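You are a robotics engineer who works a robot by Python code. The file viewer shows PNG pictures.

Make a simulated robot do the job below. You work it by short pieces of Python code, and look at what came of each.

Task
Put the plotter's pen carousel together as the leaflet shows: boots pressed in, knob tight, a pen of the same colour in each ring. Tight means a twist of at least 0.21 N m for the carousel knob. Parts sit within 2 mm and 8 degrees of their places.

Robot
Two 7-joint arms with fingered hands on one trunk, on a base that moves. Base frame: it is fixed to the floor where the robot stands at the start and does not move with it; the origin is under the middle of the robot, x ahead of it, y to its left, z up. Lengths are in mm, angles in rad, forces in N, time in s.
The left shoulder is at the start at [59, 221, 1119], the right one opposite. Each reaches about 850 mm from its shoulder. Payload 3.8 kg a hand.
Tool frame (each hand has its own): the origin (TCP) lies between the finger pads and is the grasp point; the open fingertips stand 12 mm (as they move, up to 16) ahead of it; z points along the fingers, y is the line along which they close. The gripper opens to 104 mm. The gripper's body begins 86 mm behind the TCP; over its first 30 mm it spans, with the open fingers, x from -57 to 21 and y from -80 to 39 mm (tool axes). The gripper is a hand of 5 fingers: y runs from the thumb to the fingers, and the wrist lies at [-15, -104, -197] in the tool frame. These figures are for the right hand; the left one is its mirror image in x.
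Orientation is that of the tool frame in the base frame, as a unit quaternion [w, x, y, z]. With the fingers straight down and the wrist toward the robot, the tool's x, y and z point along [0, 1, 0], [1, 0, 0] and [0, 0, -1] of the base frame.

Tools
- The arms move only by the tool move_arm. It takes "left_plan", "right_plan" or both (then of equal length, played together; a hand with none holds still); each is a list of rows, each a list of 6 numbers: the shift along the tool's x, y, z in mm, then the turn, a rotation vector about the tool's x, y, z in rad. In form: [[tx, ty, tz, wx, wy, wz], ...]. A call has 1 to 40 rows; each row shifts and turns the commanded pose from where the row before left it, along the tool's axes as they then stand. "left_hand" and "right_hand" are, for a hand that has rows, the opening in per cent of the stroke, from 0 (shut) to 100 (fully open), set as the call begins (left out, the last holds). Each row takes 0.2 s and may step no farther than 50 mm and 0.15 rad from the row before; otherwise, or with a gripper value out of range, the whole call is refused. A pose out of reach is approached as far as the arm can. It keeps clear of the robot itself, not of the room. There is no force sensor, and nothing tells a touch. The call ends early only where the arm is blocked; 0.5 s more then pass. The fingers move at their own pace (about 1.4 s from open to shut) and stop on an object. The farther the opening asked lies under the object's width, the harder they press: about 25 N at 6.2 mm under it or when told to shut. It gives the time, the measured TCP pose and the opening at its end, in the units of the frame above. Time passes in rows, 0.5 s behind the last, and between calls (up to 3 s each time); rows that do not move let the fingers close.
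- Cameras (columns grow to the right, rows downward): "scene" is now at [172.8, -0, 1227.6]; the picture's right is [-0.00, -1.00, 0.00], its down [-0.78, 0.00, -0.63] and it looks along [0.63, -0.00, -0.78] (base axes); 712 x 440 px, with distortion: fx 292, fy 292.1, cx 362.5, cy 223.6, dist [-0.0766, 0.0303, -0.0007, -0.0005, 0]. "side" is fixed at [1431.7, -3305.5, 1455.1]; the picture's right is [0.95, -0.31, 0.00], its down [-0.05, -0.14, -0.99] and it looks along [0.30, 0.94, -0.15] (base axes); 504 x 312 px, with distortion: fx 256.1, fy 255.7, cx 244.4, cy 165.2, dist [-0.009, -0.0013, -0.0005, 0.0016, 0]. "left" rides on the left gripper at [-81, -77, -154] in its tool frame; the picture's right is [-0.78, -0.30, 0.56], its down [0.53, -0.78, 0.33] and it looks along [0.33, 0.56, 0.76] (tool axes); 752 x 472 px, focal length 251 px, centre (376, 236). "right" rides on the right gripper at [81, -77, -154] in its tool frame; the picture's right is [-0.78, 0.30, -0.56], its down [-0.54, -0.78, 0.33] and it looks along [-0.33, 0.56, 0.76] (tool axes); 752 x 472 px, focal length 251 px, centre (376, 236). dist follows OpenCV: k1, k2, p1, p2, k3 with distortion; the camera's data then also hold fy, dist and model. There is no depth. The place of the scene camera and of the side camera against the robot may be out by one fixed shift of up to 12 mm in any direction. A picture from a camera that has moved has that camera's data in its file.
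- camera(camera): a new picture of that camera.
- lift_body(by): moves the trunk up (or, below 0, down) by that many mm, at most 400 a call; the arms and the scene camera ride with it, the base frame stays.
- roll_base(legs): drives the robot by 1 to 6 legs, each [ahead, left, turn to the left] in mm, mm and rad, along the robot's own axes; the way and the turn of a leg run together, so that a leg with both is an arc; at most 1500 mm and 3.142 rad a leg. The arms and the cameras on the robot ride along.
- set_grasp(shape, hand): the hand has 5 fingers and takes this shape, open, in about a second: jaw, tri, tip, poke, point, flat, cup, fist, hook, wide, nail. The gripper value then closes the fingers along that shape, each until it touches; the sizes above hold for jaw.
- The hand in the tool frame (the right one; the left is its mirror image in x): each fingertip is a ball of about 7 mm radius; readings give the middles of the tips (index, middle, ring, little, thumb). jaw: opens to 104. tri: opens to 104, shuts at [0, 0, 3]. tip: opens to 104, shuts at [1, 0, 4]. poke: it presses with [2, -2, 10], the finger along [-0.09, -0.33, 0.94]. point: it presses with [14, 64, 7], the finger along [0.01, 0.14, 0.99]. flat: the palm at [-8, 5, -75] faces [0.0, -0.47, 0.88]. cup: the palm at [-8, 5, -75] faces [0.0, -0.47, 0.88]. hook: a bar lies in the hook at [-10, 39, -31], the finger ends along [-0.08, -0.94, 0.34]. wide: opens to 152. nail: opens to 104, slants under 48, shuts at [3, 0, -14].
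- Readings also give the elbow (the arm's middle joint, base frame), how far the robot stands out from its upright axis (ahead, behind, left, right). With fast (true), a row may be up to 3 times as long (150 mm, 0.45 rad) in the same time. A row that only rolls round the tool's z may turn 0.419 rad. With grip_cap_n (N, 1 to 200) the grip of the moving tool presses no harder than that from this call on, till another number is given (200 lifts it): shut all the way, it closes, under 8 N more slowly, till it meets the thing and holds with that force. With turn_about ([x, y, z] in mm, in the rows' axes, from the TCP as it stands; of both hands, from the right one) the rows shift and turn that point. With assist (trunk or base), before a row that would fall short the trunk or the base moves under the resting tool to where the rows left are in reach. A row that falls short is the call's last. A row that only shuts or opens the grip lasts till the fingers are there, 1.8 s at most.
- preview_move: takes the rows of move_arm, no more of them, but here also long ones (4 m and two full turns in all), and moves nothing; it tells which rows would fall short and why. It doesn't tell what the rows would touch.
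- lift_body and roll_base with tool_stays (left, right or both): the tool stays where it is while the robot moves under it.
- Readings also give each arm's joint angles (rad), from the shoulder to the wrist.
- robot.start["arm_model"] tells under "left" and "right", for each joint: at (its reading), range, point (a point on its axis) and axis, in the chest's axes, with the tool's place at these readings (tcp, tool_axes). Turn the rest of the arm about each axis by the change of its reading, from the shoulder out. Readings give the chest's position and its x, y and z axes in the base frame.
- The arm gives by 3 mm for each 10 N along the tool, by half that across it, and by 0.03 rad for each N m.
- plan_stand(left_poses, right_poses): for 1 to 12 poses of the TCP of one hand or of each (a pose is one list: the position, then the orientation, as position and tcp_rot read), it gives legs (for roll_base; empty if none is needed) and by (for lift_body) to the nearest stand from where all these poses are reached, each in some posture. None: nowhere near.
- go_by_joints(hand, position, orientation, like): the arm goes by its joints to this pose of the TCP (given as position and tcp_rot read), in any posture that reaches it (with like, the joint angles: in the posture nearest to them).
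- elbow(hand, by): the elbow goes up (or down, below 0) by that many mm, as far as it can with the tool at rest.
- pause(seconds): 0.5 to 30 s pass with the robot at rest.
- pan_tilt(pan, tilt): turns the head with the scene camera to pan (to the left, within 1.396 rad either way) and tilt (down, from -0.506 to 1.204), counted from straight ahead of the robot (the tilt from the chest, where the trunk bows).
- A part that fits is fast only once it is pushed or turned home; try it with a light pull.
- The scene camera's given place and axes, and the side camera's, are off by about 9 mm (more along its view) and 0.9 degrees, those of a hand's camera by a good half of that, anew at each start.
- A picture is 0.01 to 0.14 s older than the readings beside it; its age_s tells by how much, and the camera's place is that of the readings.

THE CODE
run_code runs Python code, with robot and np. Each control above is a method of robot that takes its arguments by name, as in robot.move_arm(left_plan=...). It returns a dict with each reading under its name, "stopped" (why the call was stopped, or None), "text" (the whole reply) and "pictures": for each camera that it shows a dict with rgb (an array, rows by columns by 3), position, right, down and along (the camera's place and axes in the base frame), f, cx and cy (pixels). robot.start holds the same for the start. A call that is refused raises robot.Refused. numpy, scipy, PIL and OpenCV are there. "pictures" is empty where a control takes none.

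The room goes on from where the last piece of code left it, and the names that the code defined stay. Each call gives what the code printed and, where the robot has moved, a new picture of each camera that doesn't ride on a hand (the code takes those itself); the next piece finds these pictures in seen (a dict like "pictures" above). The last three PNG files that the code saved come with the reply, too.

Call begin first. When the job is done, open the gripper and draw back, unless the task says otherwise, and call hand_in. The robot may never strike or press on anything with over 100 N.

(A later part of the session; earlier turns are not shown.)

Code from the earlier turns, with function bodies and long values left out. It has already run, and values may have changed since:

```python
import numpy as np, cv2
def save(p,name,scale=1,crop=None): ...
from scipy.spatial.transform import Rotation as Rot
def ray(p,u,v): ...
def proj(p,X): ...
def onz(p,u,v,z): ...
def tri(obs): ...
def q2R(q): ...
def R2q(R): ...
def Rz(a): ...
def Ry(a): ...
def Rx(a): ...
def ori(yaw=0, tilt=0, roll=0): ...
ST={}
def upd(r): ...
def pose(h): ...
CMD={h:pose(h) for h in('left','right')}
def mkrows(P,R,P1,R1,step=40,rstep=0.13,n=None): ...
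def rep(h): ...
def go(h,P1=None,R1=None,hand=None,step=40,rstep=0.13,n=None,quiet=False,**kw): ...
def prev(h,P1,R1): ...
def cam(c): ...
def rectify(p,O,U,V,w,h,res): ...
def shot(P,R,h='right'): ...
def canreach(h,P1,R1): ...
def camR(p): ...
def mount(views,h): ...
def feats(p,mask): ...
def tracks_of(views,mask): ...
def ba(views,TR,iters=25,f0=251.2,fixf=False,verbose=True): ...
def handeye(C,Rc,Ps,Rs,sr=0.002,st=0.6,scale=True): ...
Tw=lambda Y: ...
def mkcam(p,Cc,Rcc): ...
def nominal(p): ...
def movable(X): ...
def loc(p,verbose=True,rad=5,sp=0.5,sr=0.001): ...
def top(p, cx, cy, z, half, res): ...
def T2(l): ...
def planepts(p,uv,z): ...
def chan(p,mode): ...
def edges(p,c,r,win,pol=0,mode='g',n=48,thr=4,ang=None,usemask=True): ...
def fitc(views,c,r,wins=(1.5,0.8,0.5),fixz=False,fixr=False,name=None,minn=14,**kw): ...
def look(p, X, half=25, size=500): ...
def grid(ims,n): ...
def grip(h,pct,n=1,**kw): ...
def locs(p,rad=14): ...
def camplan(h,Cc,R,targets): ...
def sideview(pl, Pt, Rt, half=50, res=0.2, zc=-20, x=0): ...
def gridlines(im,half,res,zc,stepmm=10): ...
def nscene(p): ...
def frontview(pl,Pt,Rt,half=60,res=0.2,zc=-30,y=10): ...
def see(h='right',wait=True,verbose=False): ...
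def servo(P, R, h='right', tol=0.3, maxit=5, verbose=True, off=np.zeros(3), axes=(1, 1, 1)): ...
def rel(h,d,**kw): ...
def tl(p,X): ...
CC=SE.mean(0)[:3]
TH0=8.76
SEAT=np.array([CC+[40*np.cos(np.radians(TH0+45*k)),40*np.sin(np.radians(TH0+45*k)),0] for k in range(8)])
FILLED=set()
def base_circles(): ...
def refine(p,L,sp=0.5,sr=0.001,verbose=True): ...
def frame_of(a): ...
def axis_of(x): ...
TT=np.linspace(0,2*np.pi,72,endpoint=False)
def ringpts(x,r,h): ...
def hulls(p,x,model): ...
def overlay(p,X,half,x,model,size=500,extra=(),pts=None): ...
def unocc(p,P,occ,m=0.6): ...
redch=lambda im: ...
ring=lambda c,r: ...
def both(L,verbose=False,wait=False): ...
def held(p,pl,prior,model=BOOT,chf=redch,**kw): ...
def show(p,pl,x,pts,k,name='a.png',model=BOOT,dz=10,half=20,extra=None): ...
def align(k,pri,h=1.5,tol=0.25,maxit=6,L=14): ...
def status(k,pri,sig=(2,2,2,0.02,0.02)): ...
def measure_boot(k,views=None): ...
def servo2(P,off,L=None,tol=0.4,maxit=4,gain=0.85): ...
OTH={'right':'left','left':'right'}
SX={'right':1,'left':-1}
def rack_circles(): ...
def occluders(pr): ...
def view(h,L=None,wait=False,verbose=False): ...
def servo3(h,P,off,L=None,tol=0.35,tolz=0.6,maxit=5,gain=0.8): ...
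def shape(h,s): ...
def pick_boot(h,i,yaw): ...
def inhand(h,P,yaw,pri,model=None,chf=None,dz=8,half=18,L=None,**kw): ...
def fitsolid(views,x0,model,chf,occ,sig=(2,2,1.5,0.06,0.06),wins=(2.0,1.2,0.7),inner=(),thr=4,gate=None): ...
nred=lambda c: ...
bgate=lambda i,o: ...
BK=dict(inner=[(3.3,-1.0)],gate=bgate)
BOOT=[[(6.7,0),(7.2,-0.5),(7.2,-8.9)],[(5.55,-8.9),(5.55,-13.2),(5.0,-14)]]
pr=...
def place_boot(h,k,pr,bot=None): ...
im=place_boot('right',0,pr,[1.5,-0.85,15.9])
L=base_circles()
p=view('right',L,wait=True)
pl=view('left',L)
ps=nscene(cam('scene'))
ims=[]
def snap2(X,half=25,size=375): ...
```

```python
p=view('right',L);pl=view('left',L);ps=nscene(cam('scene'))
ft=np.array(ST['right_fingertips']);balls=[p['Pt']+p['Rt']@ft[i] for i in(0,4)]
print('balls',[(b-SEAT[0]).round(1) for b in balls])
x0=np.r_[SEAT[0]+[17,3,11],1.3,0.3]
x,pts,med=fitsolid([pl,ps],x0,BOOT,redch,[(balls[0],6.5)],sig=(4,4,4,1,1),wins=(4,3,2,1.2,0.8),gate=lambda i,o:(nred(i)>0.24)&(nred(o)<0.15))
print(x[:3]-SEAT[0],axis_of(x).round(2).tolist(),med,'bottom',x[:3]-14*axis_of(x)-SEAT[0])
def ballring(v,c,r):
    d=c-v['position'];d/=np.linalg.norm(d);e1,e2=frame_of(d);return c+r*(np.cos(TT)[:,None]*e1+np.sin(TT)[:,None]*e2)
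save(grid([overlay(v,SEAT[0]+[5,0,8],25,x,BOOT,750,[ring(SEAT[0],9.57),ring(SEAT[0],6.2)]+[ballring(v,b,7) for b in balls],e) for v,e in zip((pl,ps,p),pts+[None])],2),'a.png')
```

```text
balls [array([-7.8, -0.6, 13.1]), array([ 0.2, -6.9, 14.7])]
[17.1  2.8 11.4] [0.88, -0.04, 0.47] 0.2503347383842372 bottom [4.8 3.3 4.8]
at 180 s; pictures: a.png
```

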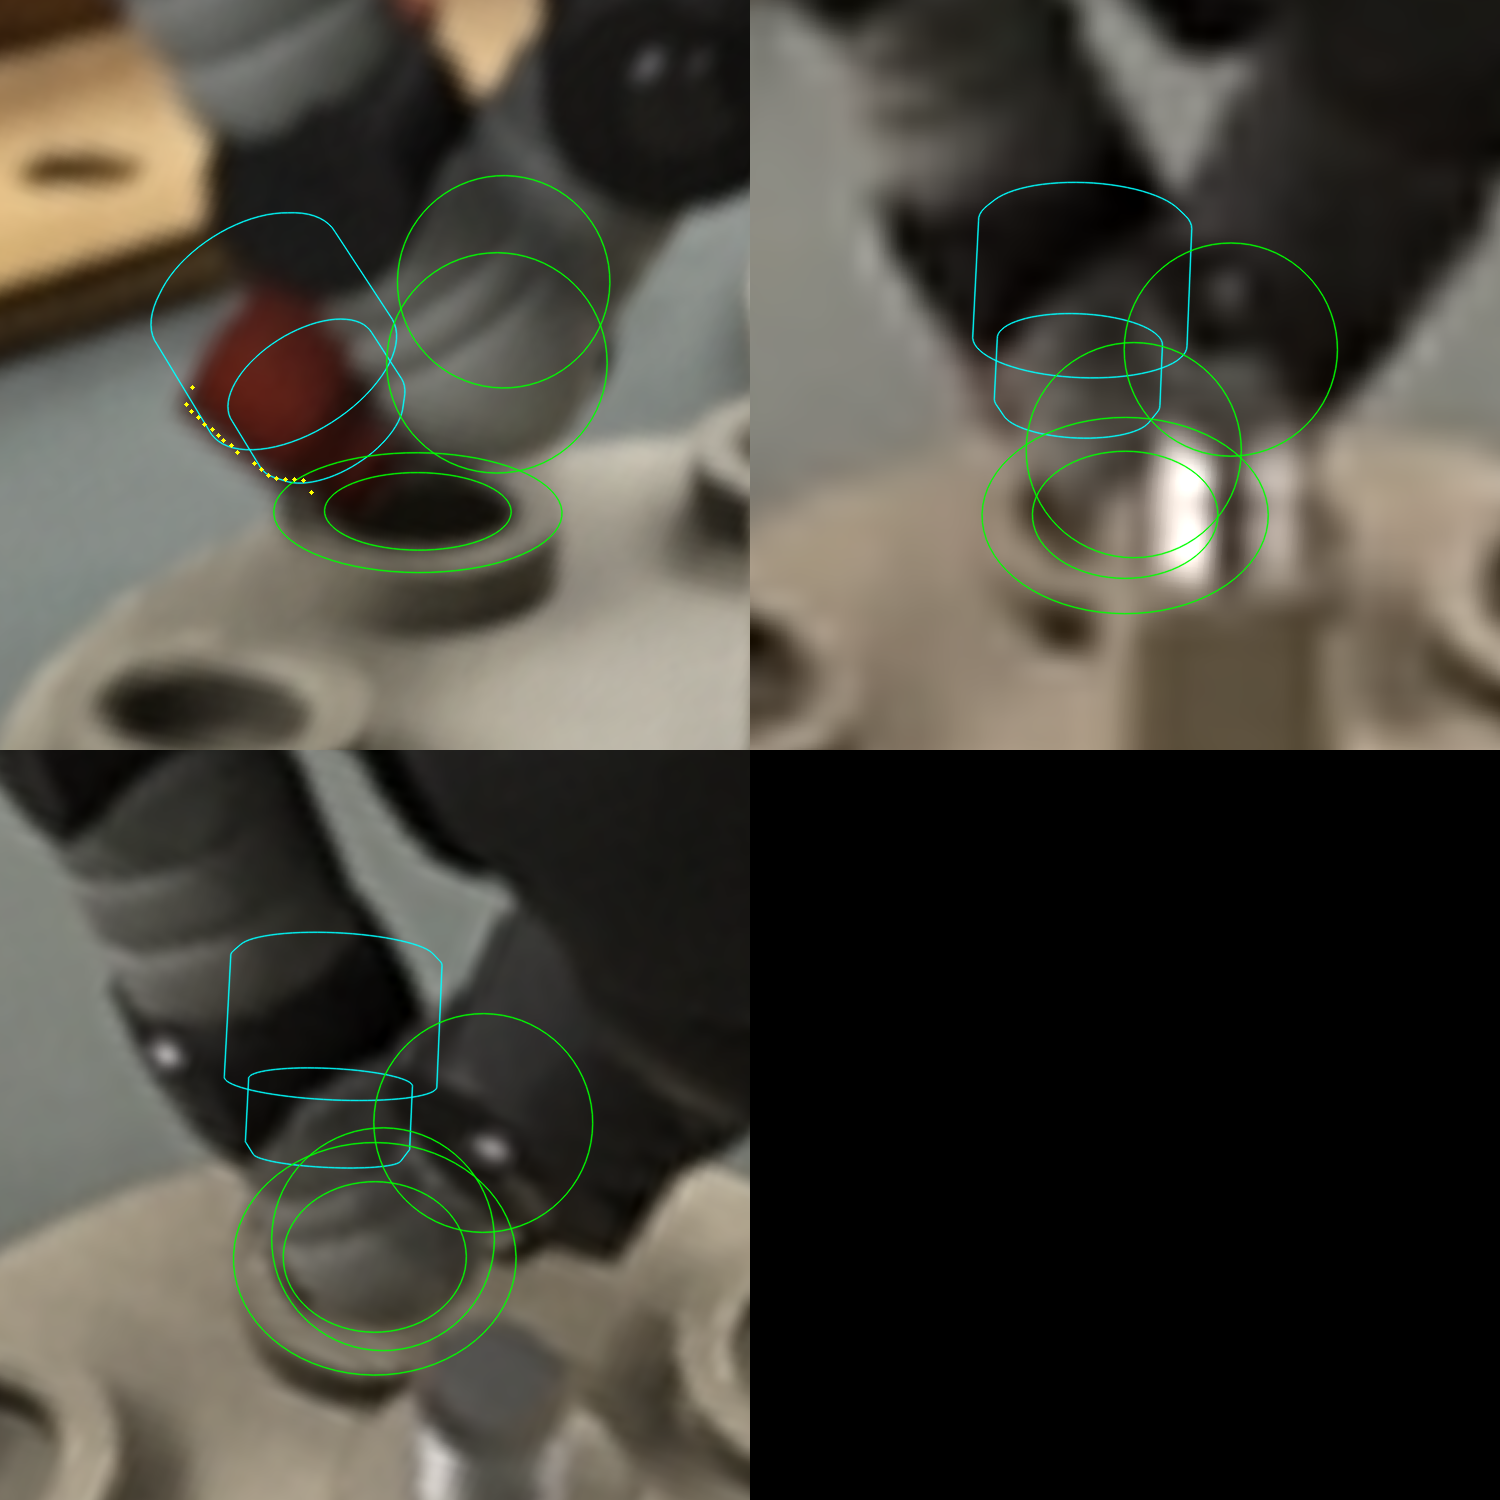

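```python
ims=[]
din=np.array([-0.78,-0.63,0])
for i in range(3):
    rel('right',din*1.2+[0,0,-0.9],n=4,quiet=True);snap2(SEAT[0]+[3,0,8],20,500)
save(grid([a[0] for a in ims]+[a[1] for a in ims],3),'a.png')
```

```text
[-4.1 -2.9 12.8] [-0.5 -2.6  2.4] [3.7, -2.3, 0.9] [-6.4, -0.8, -0.7]
[-5.1 -4.1 11.8] [-0.5 -3.   2.2] [3.7, -2.3, 0.9] [-6.4, -0.8, -0.7]
[-5.9 -4.1 11.6] [-0.4 -2.3  2.9] [3.7, -2.3, 0.9] [-4.8, 0.2, -0.7]
at 183 s; pictures: scene, side, a.png
```

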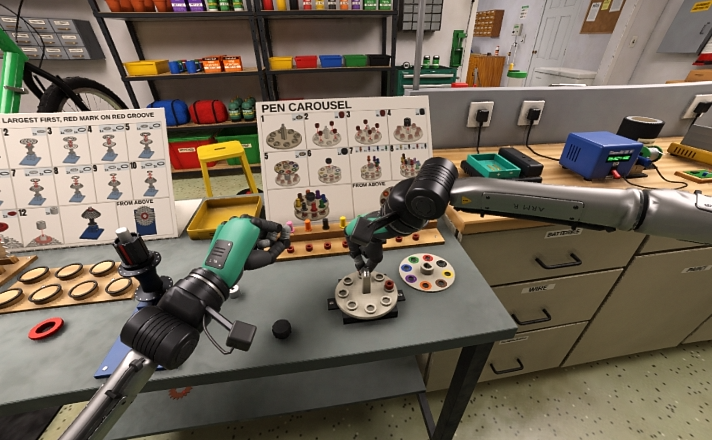

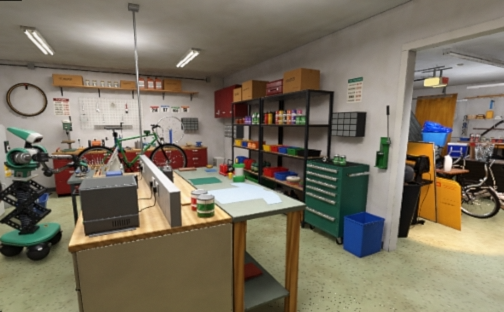

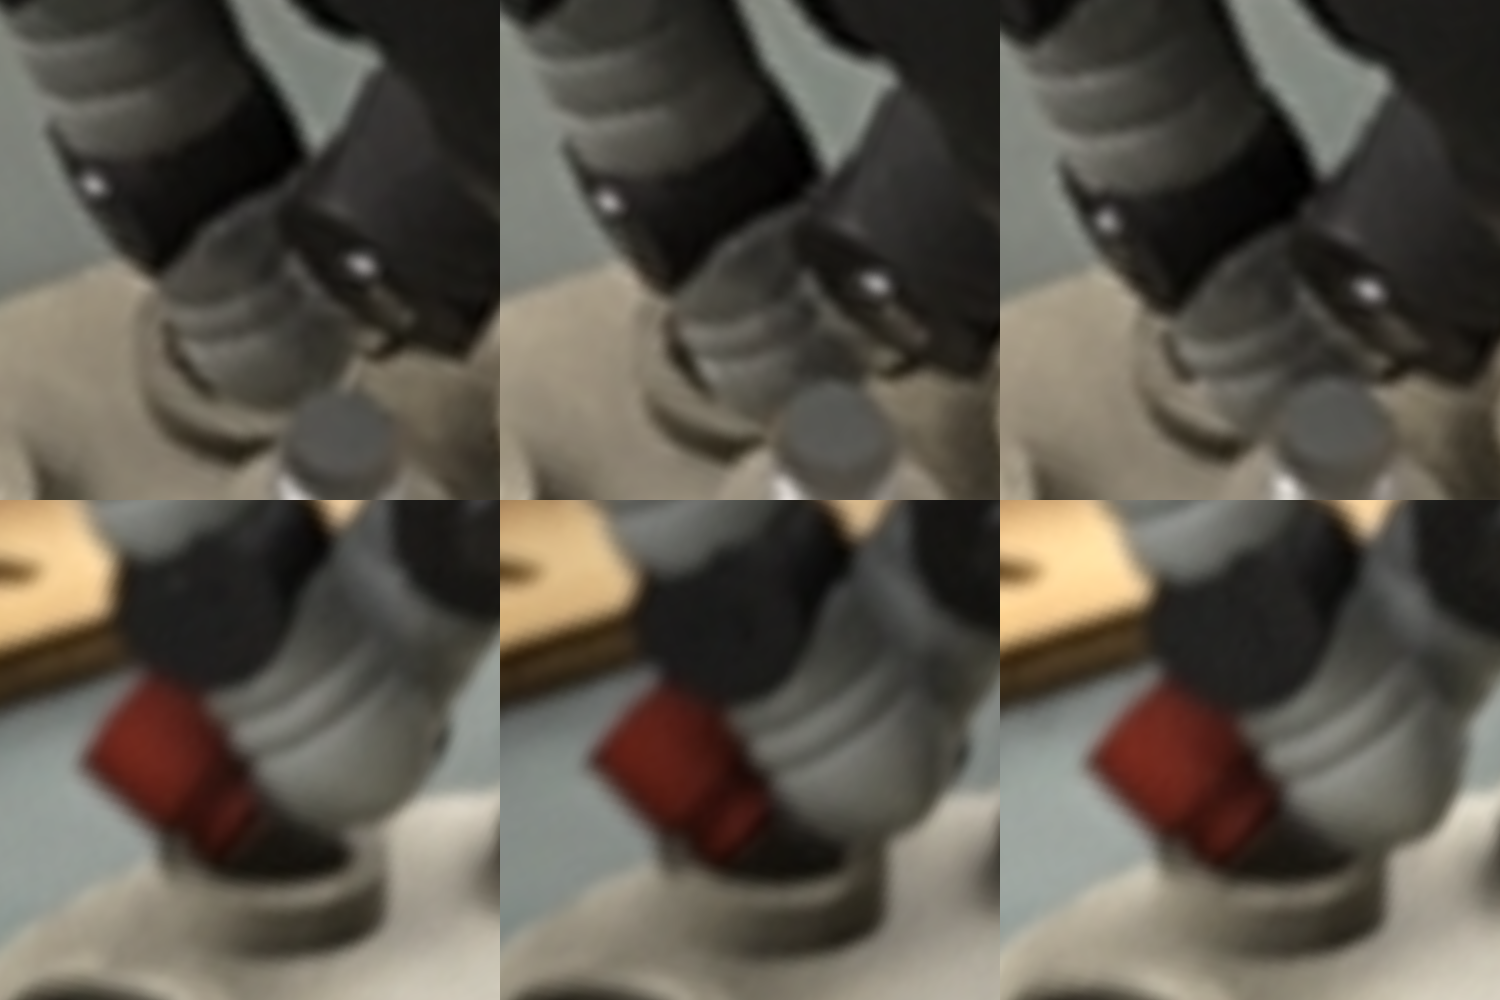

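```python
def rotabout(h,piv,axis,deg,c=np.zeros(3),extra=np.zeros(3),n=5):
    P,R=CMD[h];G=Rot.from_rotvec(np.radians(deg)*np.array(axis)/np.linalg.norm(axis)).as_matrix()
    go(h,piv+G@(P+c-piv)-c+extra,G@R,n=n,quiet=True)
ims=[]
for i in range(3):
    rotabout('right',SEAT[0]+[4.5,3.8,0],[0.64,-0.77,0],5,np.array([-0.4,-2.3,2.9]));snap2(SEAT[0]+[3,0,8],20,500)
save(grid([a[0] for a in ims]+[a[1] for a in ims],3),'a.png')
```

```text
[-6.9 -5.5 10.5] [-0.6 -3.   3. ] [3.2, -0.6, 2.1] [-6.3, -1.2, -0.1]
[-7.4 -5.4  9.9] [-0.5 -2.4  3.6] [2.7, -2.4, 2.4] [-5.7, 0.2, 1.2]
[-7.8 -5.9  9.4] [-0.3 -2.5  4.5] [2.7, -2.4, 2.4] [-6.2, -1.1, 1.8]
at 191 s; pictures: scene, side, a.png
```

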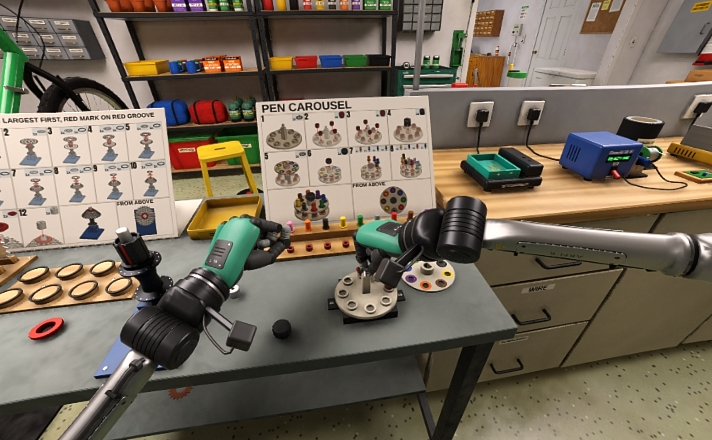

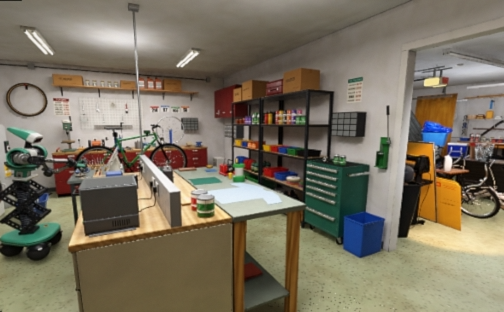

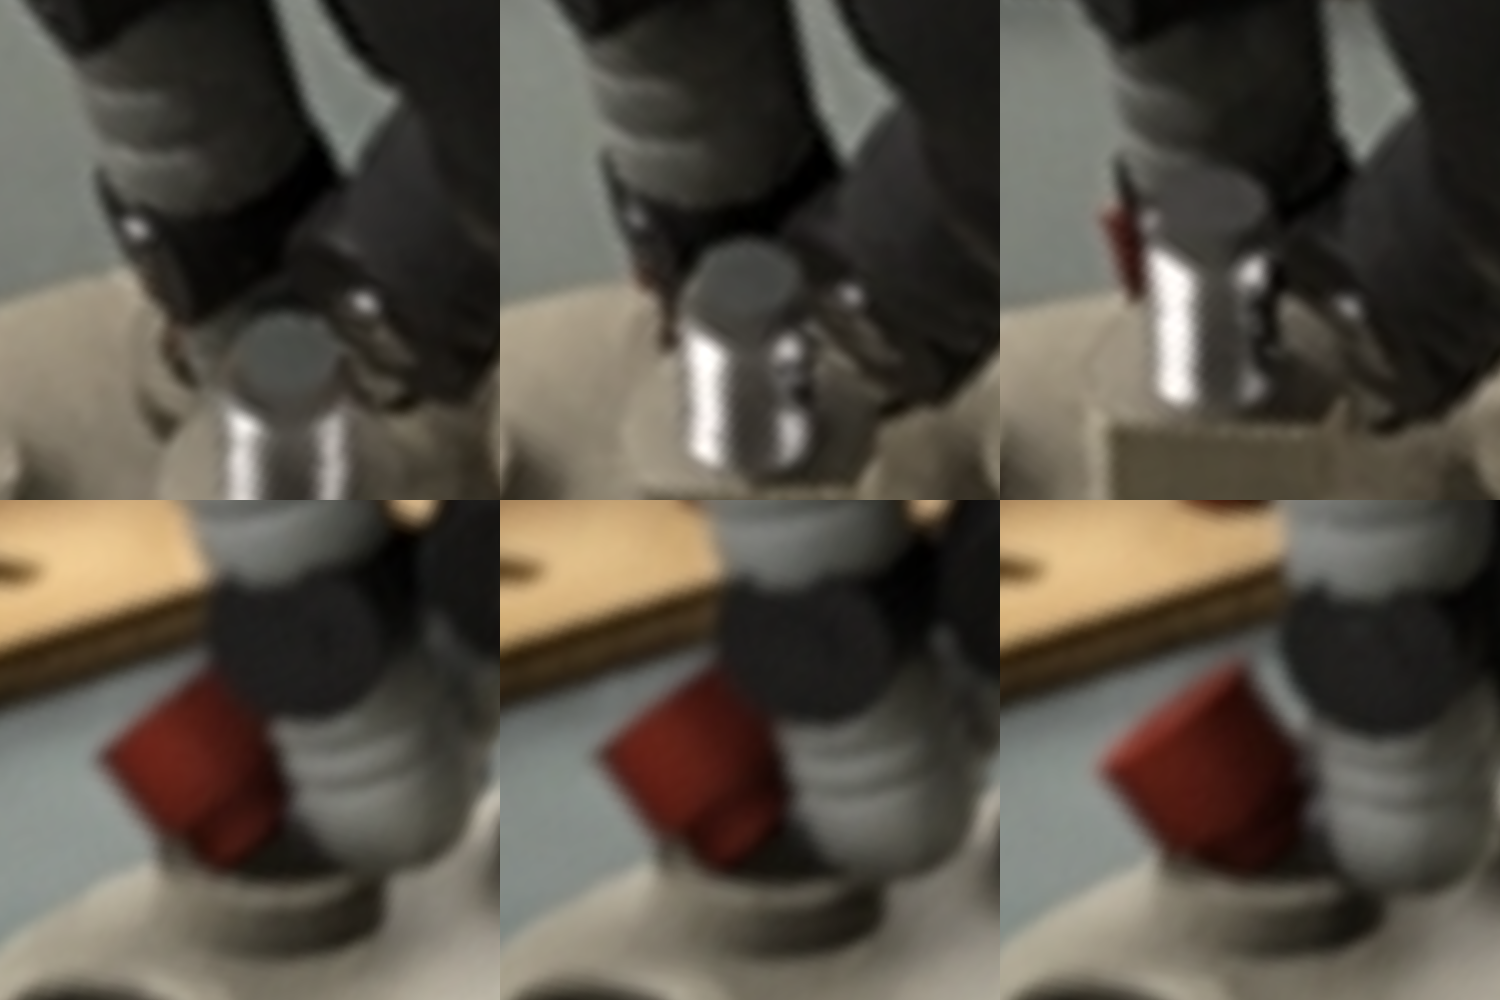

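```python
ims=[]
rel('right',din*1.0+[0,0,3],n=6,quiet=True);snap2(SEAT[0]+[3,0,8],20,500)
rel('right',din*2.0+[0,0,3],n=6,quiet=True);snap2(SEAT[0]+[3,0,8],20,500)
rel('right',din*2.0+[1,-1,6],n=6,quiet=True);snap2(SEAT[0]+[3,0,8],20,500)
save(grid([a[0] for a in ims]+[a[1] for a in ims],3),'a.png')
```

```text
[-8.2 -7.2  9.7] [ 0.1 -3.2  1.8] [2.7, -2.4, 2.4] [-6.3, -1.8, 1.8]
[-9.9 -8.6 13.8] [-0.1 -3.3  3. ] [2.7, -2.4, 2.4] [-6.3, -1.8, 1.8]
[-11.1 -10.4  19.5] [-0.7 -2.8  2.6] [2.7, -2.4, 2.4] [-6.3, -1.8, 1.8]
at 203 s; pictures: scene, side, a.png
```

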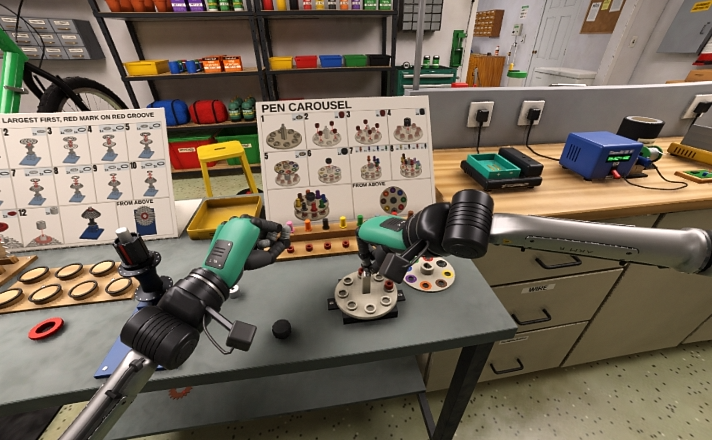

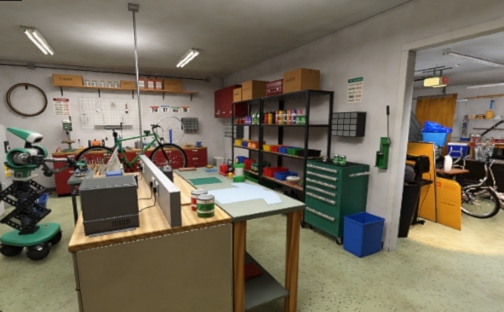

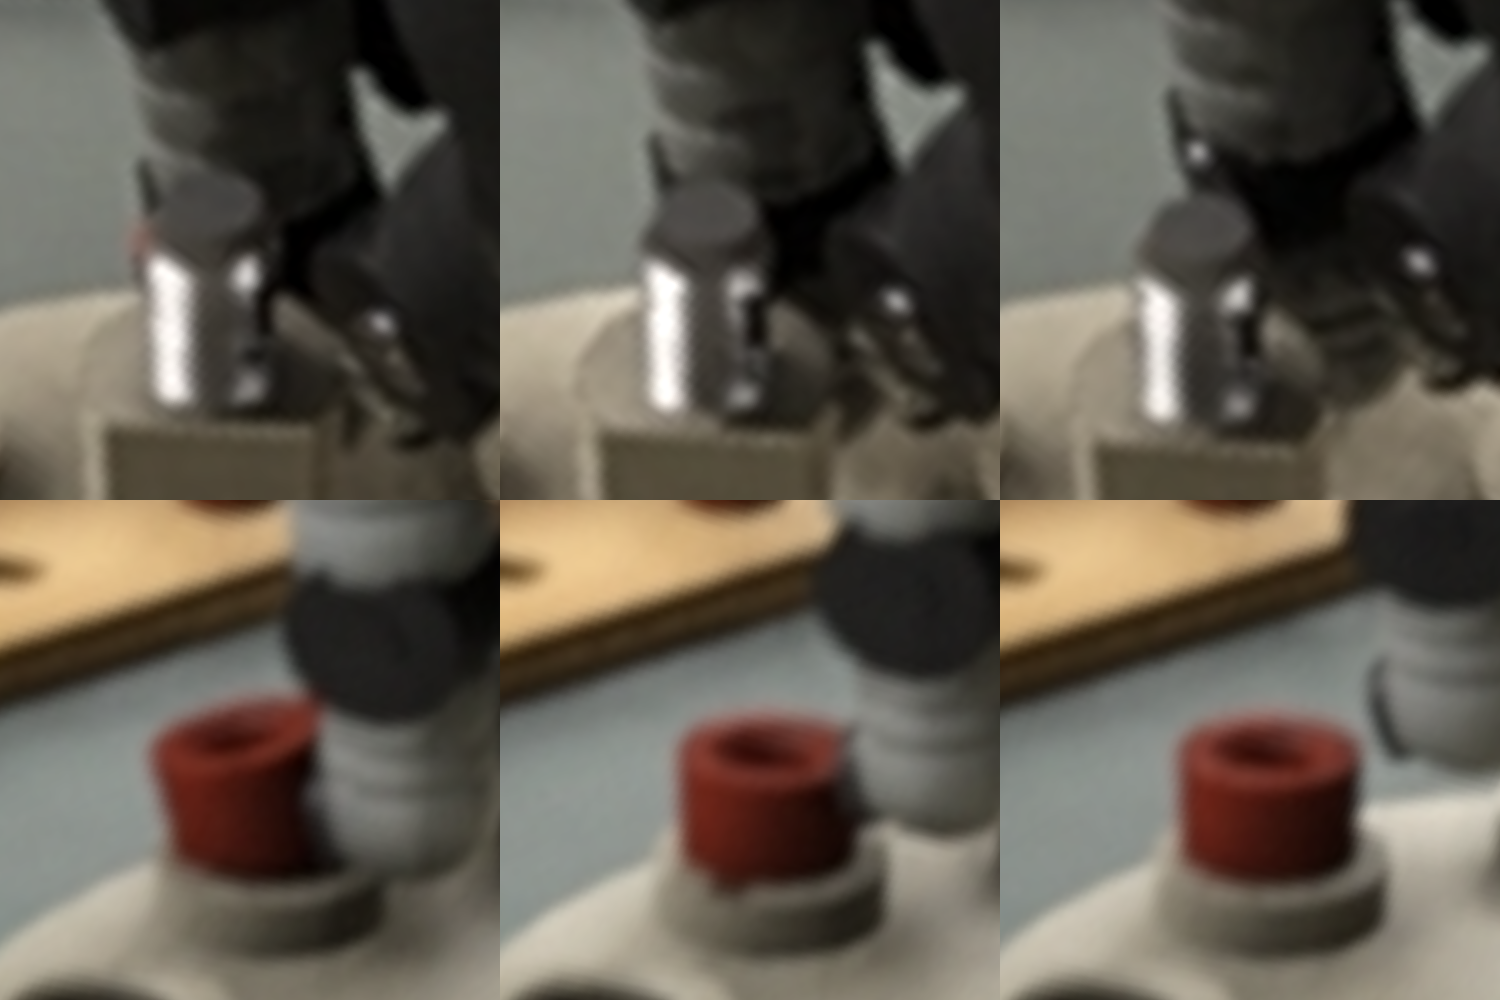

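```python
rel('right',[2,-2,40],n=5,quiet=True);go('right',CMD['right'][0]+[0,0,20],ori(35,0),quiet=True)
grip('right',30,grip_cap_n=6);print(ST['right_fingertips'])
FILLED.add(0)
def measure_boot(k,h='right',use=None):
    Lc=base_circles();p=view(h,Lc);pl=view(OTH[h],Lc)
    x,pts,med=fitsolid([p,pl],np.r_[SEAT[k]+[0,0,9],0,0],[BOOT[0]],redch,occluders(p),sig=(1,1,2,0.03,0.03),**BK)
    print('boot',k,'top-seat',(x[:3]-SEAT[k]).round(2).tolist(),'tilt',np.degrees(x[3:]))
    return [overlay(v,SEAT[k]+[0,0,5],18,x,[BOOT[0]],375,[ring(SEAT[k],9.57)]) for v in(p,pl)]
def chain(*pts):
    o=[]
    for a,b in zip(pts[:-1],pts[1:]):
        for t in np.linspace(0,1,5): o.append(np.array(a)*(1-t)+np.array(b)*t)
    return o
SPH={'poke':np.array(chain((2,9,-14,8),(2,19,-39,8.5),(8,35,-85,10))+chain((13,0,-37,7.5),(10,-21,-25,10),(5,-45,-50,13),(0,-50,-90,20))+chain((-9,-4,-41,7),(-10,4,-26,7.5),(-11,32,-27,8))+chain((-25,-7,-52,7),(-27,2,-36,7.5),(-29,30,-36,8))+chain((-40,0,-44,7),(-43,24,-44,8))),
'tip':np.array(chain((1,25,-10,7.5),(2,34,-36,8.5),(8,35,-85,10))+chain((0,-28,-18,10),(0,-37,-48,13),(0,-50,-90,20))+chain((-9,-4,-47,7),(-10,3,-31,7.5),(-11,32,-32,8))+chain((-25,-7,-55,7),(-27,1,-38,7.5),(-29,30,-38,8))+chain((-40,0,-47,7),(-43,24,-47,8)))}
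OBS=[(CC[0],CC[1],8.2,924),(CC[0],CC[1],4,934.5)]
def clear(h,sh,P,R,obs=None,S=None):
    S=SPH[sh] if S is None else S;W=P+(S[:,:3]*[SX[h],1,1])@R.T;m=99
    for cx,cy,r,zt in(obs or OBS):
        dr=np.linalg.norm(W[:,:2]-[cx,cy],axis=1)-r;dz=W[:,2]-zt
        d=np.where((dr>0)&(dz>0),np.hypot(dr,dz),np.maximum(dr,dz))-S[:,3];m=min(m,d.min())
    return round(m,1)
def lean(R,az,deg): # wrist leans toward azimuth az
    a=np.radians(az);return Rot.from_rotvec(np.radians(deg)*np.array([-np.sin(a),np.cos(a),0])).as_matrix()@R
for h,ks in(('right',(0,5,7)),('left',(2,4,3,1))):
    for k in ks:
        print(h,k,'tip ',[(y,clear(h,'tip',SEAT[k]+[0,0,13],ori(y,0))) for y in range(-60,61,15)])
        for ln in(0,15):
            o=[]
            for y in range(-45,46,15):
                R=lean(ori(y,0),TH0+45*k,ln);o.append((y,clear(h,'poke',SEAT[k]+[0,0,13]-R@[2.5*SX[h],0,4],R)))
            print('   poke',ln,o)
save(grid(measure_boot(0),2),'a.png')
```

```text
[[0.0, 23.3, 3.7], [-8.8, -2.7, -46.7], [-25.8, -7.1, -56.1], [-35.6, -8.0, -61.1], [-0.1, -25.0, 2.8]]
right 0 tip  [(-60, np.float64(7.6)), (-45, np.float64(13.7)), (-30, np.float64(6.2)), (-15, np.float64(-1.4)), (0, np.float64(-7.2)), (15, np.float64(-7.7)), (30, np.float64(-2.6)), (45, np.float64(4.9)), (60, np.float64(12.8))]
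   poke 0 [(-45, np.float64(14.7)), (-30, np.float64(15.4)), (-15, np.float64(7.5)), (0, np.float64(0.1)), (15, np.float64(-3.5)), (30, np.float64(-1.6)), (45, np.float64(2.7))]
   poke 15 [(-45, np.float64(24.6)), (-30, np.float64(23.6)), (-15, np.float64(17.3)), (0, np.float64(11.8)), (15, np.float64(9.2)), (30, np.float64(9.5)), (45, np.float64(11.9))]
right 5 tip  [(-60, np.float64(20.3)), (-45, np.float64(27.0)), (-30, np.float64(28.2)), (-15, np.float64(22.1)), (0, np.float64(15.1)), (15, np.float64(7.4)), (30, np.float64(0.1)), (45, np.float64(-5.2)), (60, np.float64(-4.4))]
   poke 0 [(-45, np.float64(16.6)), (-30, np.float64(19.0)), (-15, np.float64(19.9)), (0, np.float64(18.6)), (15, np.float64(15.4)), (30, np.float64(12.8)), (45, np.float64(6.8))]
   poke 15 [(-45, np.float64(24.7)), (-30, np.float64(28.2)), (-15, np.float64(26.6)), (0, np.float64(24.4)), (15, np.float64(22.4)), (30, np.float64(20.5)), (45, np.float64(14.9))]
right 7 tip  [(-60, np.float64(-1.4)), (-45, np.float64(-7.2)), (-30, np.float64(-7.7)), (-15, np.float64(-2.6)), (0, np.float64(4.9)), (15, np.float64(12.8)), (30, np.float64(20.3)), (45, np.float64(27.0)), (60, np.float64(28.2))]
   poke 0 [(-45, np.float64(0.1)), (-30, np.float64(-3.5)), (-15, np.float64(-1.6)), (0, np.float64(2.7)), (15, np.float64(6.8)), (30, np.float64(12.0)), (45, np.float64(16.6))]
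   poke 15 [(-45, np.float64(11.8)), (-30, np.float64(9.2)), (-15, np.float64(9.5)), (0, np.float64(11.9)), (15, np.float64(15.1)), (30, np.float64(19.5)), (45, np.float64(24.7))]
left 2 tip  [(-60, np.float64(-1.1)), (-45, np.float64(6.1)), (-30, np.float64(13.8)), (-15, np.float64(21.0)), (0, np.float64(27.2)), (15, np.float64(28.1)), (30, np.float64(21.5)), (45, np.float64(14.1)), (60, np.float64(6.2))]
   poke 0 [(-45, np.float64(14.9)), (-30, np.float64(18.1)), (-15, np.float64(20.1)), (0, np.float64(19.1)), (15, np.float64(17.1)), (30, np.float64(13.0)), (45, np.float64(7.6))]
   poke 15 [(-45, np.float64(22.0)), (-30, np.float64(24.1)), (-15, np.float64(26.2)), (0, np.float64(28.5)), (15, np.float64(25.3)), (30, np.float64(20.4)), (45, np.float64(15.7))]
left 4 tip  [(-60, np.float64(-1.1)), (-45, np.float64(-3.8)), (-30, np.float64(-4.0)), (-15, np.float64(-5.1)), (0, np.float64(-3.6)), (15, np.float64(-5.5)), (30, np.float64(-1.1)), (45, np.float64(6.1)), (60, np.float64(13.8))]
   poke 0 [(-45, np.float64(-1.8)), (-30, np.float64(-1.4)), (-15, np.float64(-6.7)), (0, np.float64(-1.4)), (15, np.float64(5.5)), (30, np.float64(12.5)), (45, np.float64(14.9))]
   poke 15 [(-45, np.float64(9.0)), (-30, np.float64(7.1)), (-15, np.float64(3.6)), (0, np.float64(6.4)), (15, np.float64(13.6)), (30, np.float64(20.2)), (45, np.float64(22.0))]
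left 3 tip  [(-60, np.float64(-5.1)), (-45, np.float64(-3.6)), (-30, np.float64(-5.5)), (-15, np.float64(-1.1)), (0, np.float64(6.1)), (15, np.float64(13.8)), (30, np.float64(21.0)), (45, np.float64(27.2)), (60, np.float64(28.1))]
   poke 0 [(-45, np.float64(-1.4)), (-30, np.float64(5.5)), (-15, np.float64(12.5)), (0, np.float64(14.9)), (15, np.float64(18.1)), (30, np.float64(20.1)), (45, np.float64(19.1))]
   poke 15 [(-45, np.float64(6.4)), (-30, np.float64(13.6)), (-15, np.float64(20.2)), (0, np.float64(22.0)), (15, np.float64(24.1)), (30, np.float64(26.2)), (45, np.float64(28.5))]
left 1 tip  [(-60, np.float64(21.0)), (-45, np.float64(27.2)), (-30, np.float64(28.1)), (-15, np.float64(21.5)), (0, np.float64(14.1)), (15, np.float64(6.2)), (30, np.float64(-1.4)), (45, np.float64(-7.2)), (60, np.float64(-7.7))]
   poke 0 [(-45, np.float64(19.1)), (-30, np.float64(17.1)), (-15, np.float64(13.0)), (0, np.float64(7.6)), (15, np.float64(3.3)), (30, np.float64(-0.9)), (45, np.float64(-3.5))]
   poke 15 [(-45, np.float64(28.5)), (-30, np.float64(25.3)), (-15, np.float64(20.4)), (0, np.float64(15.7)), (15, np.float64(12.3)), (30, np.float64(9.9)), (45, np.float64(9.1))]
boot 0 top-seat [0.64, -0.16, 9.28] tilt [ 0.3 -1.2]
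at 209 s; pictures: scene, side, a.png
```

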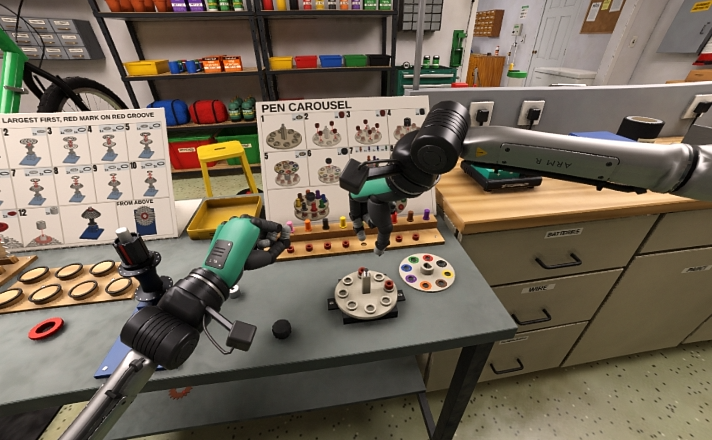

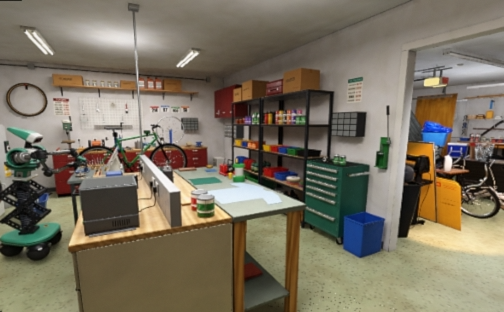

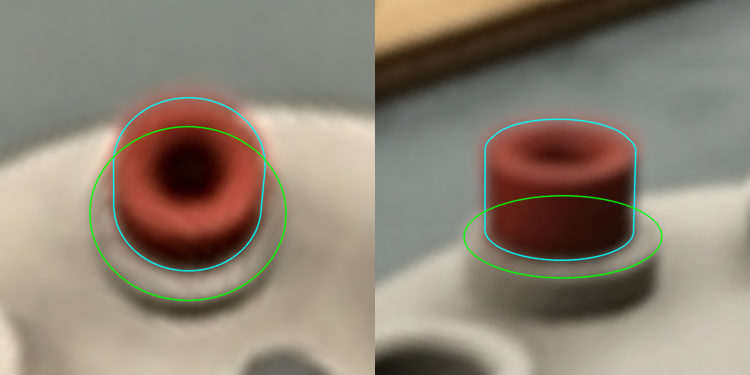

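```python
def press_boot(h,k,yaw,ln=0,depth=9):
    if CMD[h][0][2]<955: rel(h,[0,0,960-CMD[h][0][2]],quiet=True)
    shape(h,'poke');R=lean(ori(yaw,0),TH0+45*k,ln);Lc=base_circles()
    po=np.array(ST[h+'_fingertips'][0]);po=0.5*po+0.5*np.array([2.5*SX[h],1.2,4.3]);print('  poke tip',po)
    assert clear(h,'poke',SEAT[k]+[0,0,13]-R@po,R)>6
    assert canreach(h,SEAT[k]+[0,0,5]-R@po,R)
    go(h,SEAT[k]+[0,0,72]-R@po,R,quiet=True)
    go(h,SEAT[k]+[0,0,24]-R@po,R,step=16,quiet=True)
    p,e=servo3(h,SEAT[k]+[0,0,21],po,Lc,tol=0.5,tolz=1)
    c0=p['Pt']-CMD[h][0];ims=[];z=21-e[2]
    for dz in(15-z,-depth/3,-depth/3,-depth/3):
        rel(h,[0,0,dz],n=3,quiet=True)
        p=view(h,Lc);print('  ball-seat',p['Pt']+p['Rt']@ST[h+'_fingertips'][0]-SEAT[k],'defl',p['Pt']-CMD[h][0]-c0)
    pl=view(OTH[h],Lc);ims=[look(v,SEAT[k]+[0,0,10],18,375) for v in(p,pl)]
    rel(h,[0,0,depth+8],n=4,quiet=True);rel(h,[0,0,50],quiet=True)
    return ims
ims=press_boot('right',0,35,15)
go('right',CMD['right'][0],ori(30,0),quiet=True)
save(grid(ims+measure_boot(0),4),'a.png')
```

```text
poke tip [ 2.5 -1.8  2.8]
  servo it 2 e [0.32, 0.36, 0.15]
  ball-seat [-0.9  0.2 15.9] defl [0.1 0.2 0.3]
  ball-seat [-0.3  0.6 15.6] defl [0.7 0.6 3.1]
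  ball-seat [-0.7 -0.3 14.9] defl [0.9 0.6 5.1]
  ball-seat [-0.6 -0.2 14.9] defl [1.  0.6 8.1]
boot 0 top-seat [0.29, 0.05, 9.35] tilt [ 0.6 -0.9]
at 221 s; pictures: scene, side, a.png
```

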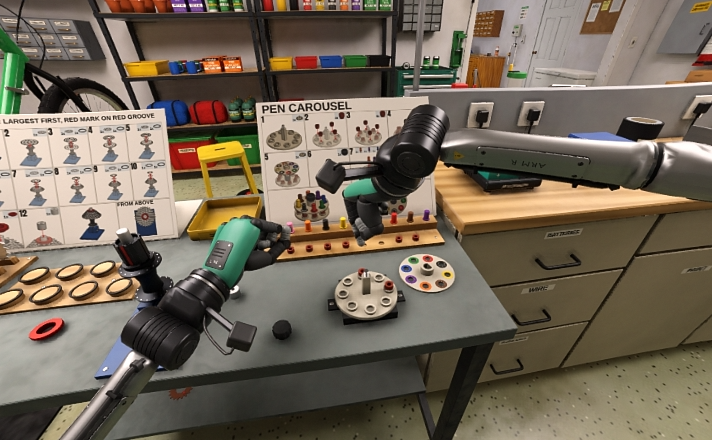

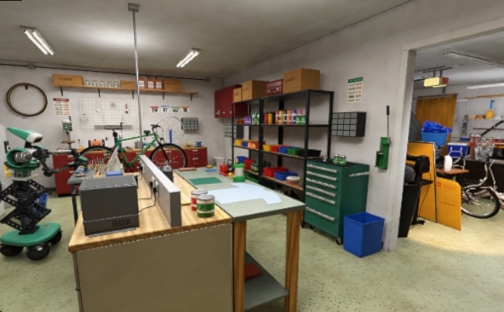

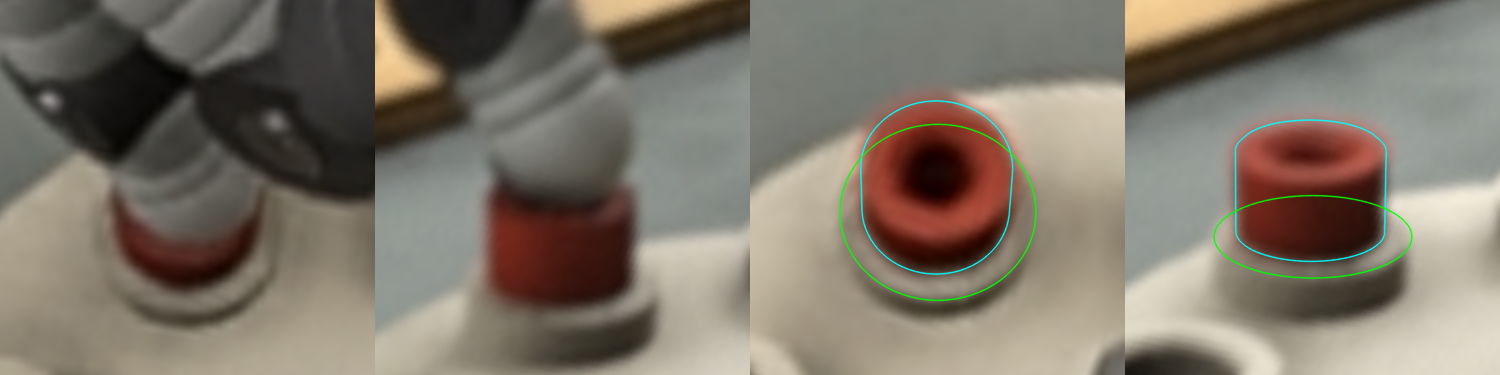

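```python
def pull_test(h,k,yaw,cap=2):
    if CMD[h][0][2]<955: rel(h,[0,0,960-CMD[h][0][2]],quiet=True)
    shape(h,'tip');R=ori(yaw,0);Lc=base_circles();off=np.array([0.2*SX[h],-0.8,0])
    assert clear(h,'tip',SEAT[k]+[0,0,12],R)>2
    go(h,SEAT[k]+[0,0,72],R,hand=25,quiet=True,grip_cap_n=cap)
    go(h,SEAT[k]+[0,0,26],R,step=16,quiet=True)
    p,e=servo3(h,SEAT[k]+[0,0,25],off,Lc,tol=0.6,tolz=1.5)
    rel(h,e+[0,0,-11],n=3,quiet=True)
    p,e=servo3(h,SEAT[k]+[0,0,12],off,Lc,tol=0.6,tolz=0.5,maxit=3)
    grip(h,0,grip_cap_n=cap);upd(robot.pause(seconds=1.0));ims=[]
    c0=None
    for dz in(0,2,2):
        if dz: rel(h,[0,0,dz],n=4,quiet=True)
        p=view(h,Lc);pl=view(OTH[h],Lc)
        if c0 is None: c0=p['Pt']-CMD[h][0]
        print('  pull Pt-seat',p['Pt']-SEAT[k],'defl',p['Pt']-CMD[h][0]-c0,'open',ST[h+'_opening'])
        ims.append([overlay(v,SEAT[k]+[0,0,6],16,np.r_[SEAT[k]+[0,0,9.2],0,0],[BOOT[0]],375) for v in(p,pl)])
    return grid([a[0] for a in ims]+[a[1] for a in ims],3)
save(pull_test('right',6,20),'a.png')
```

```text
servo it 2 e [0.38, 0.12, 0.27]
  servo it 2 e [-0.15, -0.06, 0.44]
  pull Pt-seat [-0.  -0.  11.2] defl [0. 0. 0.] open 6.1
  pull Pt-seat [ 0.  -0.1 11.8] defl [ 0.  -0.1 -1.4] open 6.1
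  pull Pt-seat [ 0.1  0.2 13.7] defl [ 0.1  0.2 -1.5] open 6.1
at 232 s; pictures: scene, side, a.png
```

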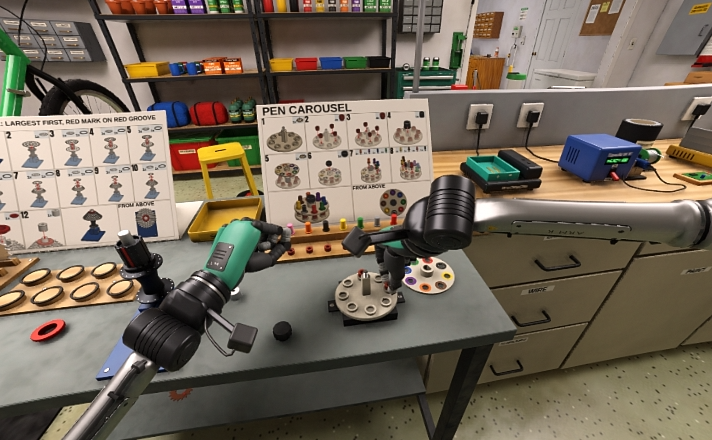

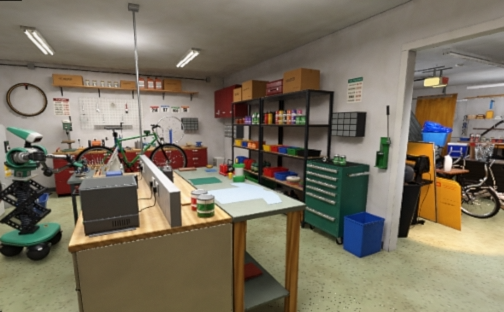

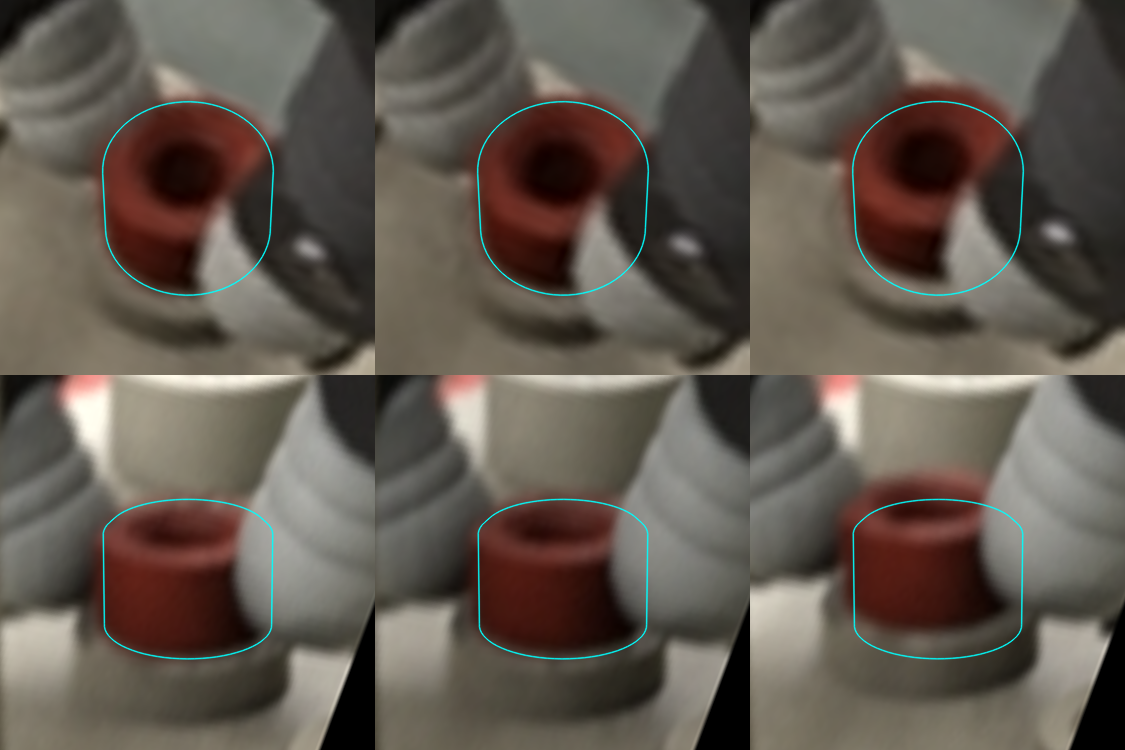

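```python
rel('right',[0,0,-3.5],n=6,quiet=True)
grip('right',24);rel('right',[0,0,25],n=3,quiet=True);rel('right',[0,0,40],quiet=True)
VB=[]
for P,y in(([560,-60,975],10),([560,-130,975],0),([540,-90,975],-25)):
    go('right',P,ori(y,0),quiet=True);VB.append(see('right',verbose=True))
VB.append(see('left',verbose=True))
for k in(1,2,3,4,5,7):
    c=fitc(VB,SEAT[k],9.57,pol=-1,usemask=False);print(k,(c[:3]-SEAT[k]).round(2).tolist())
fitc(VB,np.r_[CC[:2],882.2],54,pol=-1,name='base')
save(grid([look(VB[-1],CC,70,750),look(VB[0],CC,70,750)],2),'a.png')
```

```text
loc n 784 med 0.25 Pt [558.68, -62.21, 976.86] vs read [0.79, 0.13, 0.24]
loc n 750 med 0.23 Pt [557.79, -133.44, 976.49] vs read [-0.94, 0.26, 0.48]
loc n 387 med 0.35 Pt [538.45, -92.66, 976.24] vs read [-0.36, 0.14, -0.94]
loc n 103 med 0.28 Pt [583.76, 136.41, 961.85] vs read [0.47, -0.03, -0.16]
1 [-0.62, 0.27, 0.45]
2 [-0.67, -0.19, 0.45]
3 [-0.36, -0.6, 0.49]
4 [0.21, -0.66, 0.62]
5 [0.63, -0.32, 0.54]
7 [0.2, 0.66, 0.59]
base [533.17, -4.58, 882.62, 53.85] views 4 n 164 med 0.11
at 243 s; pictures: scene, side, a.png
```

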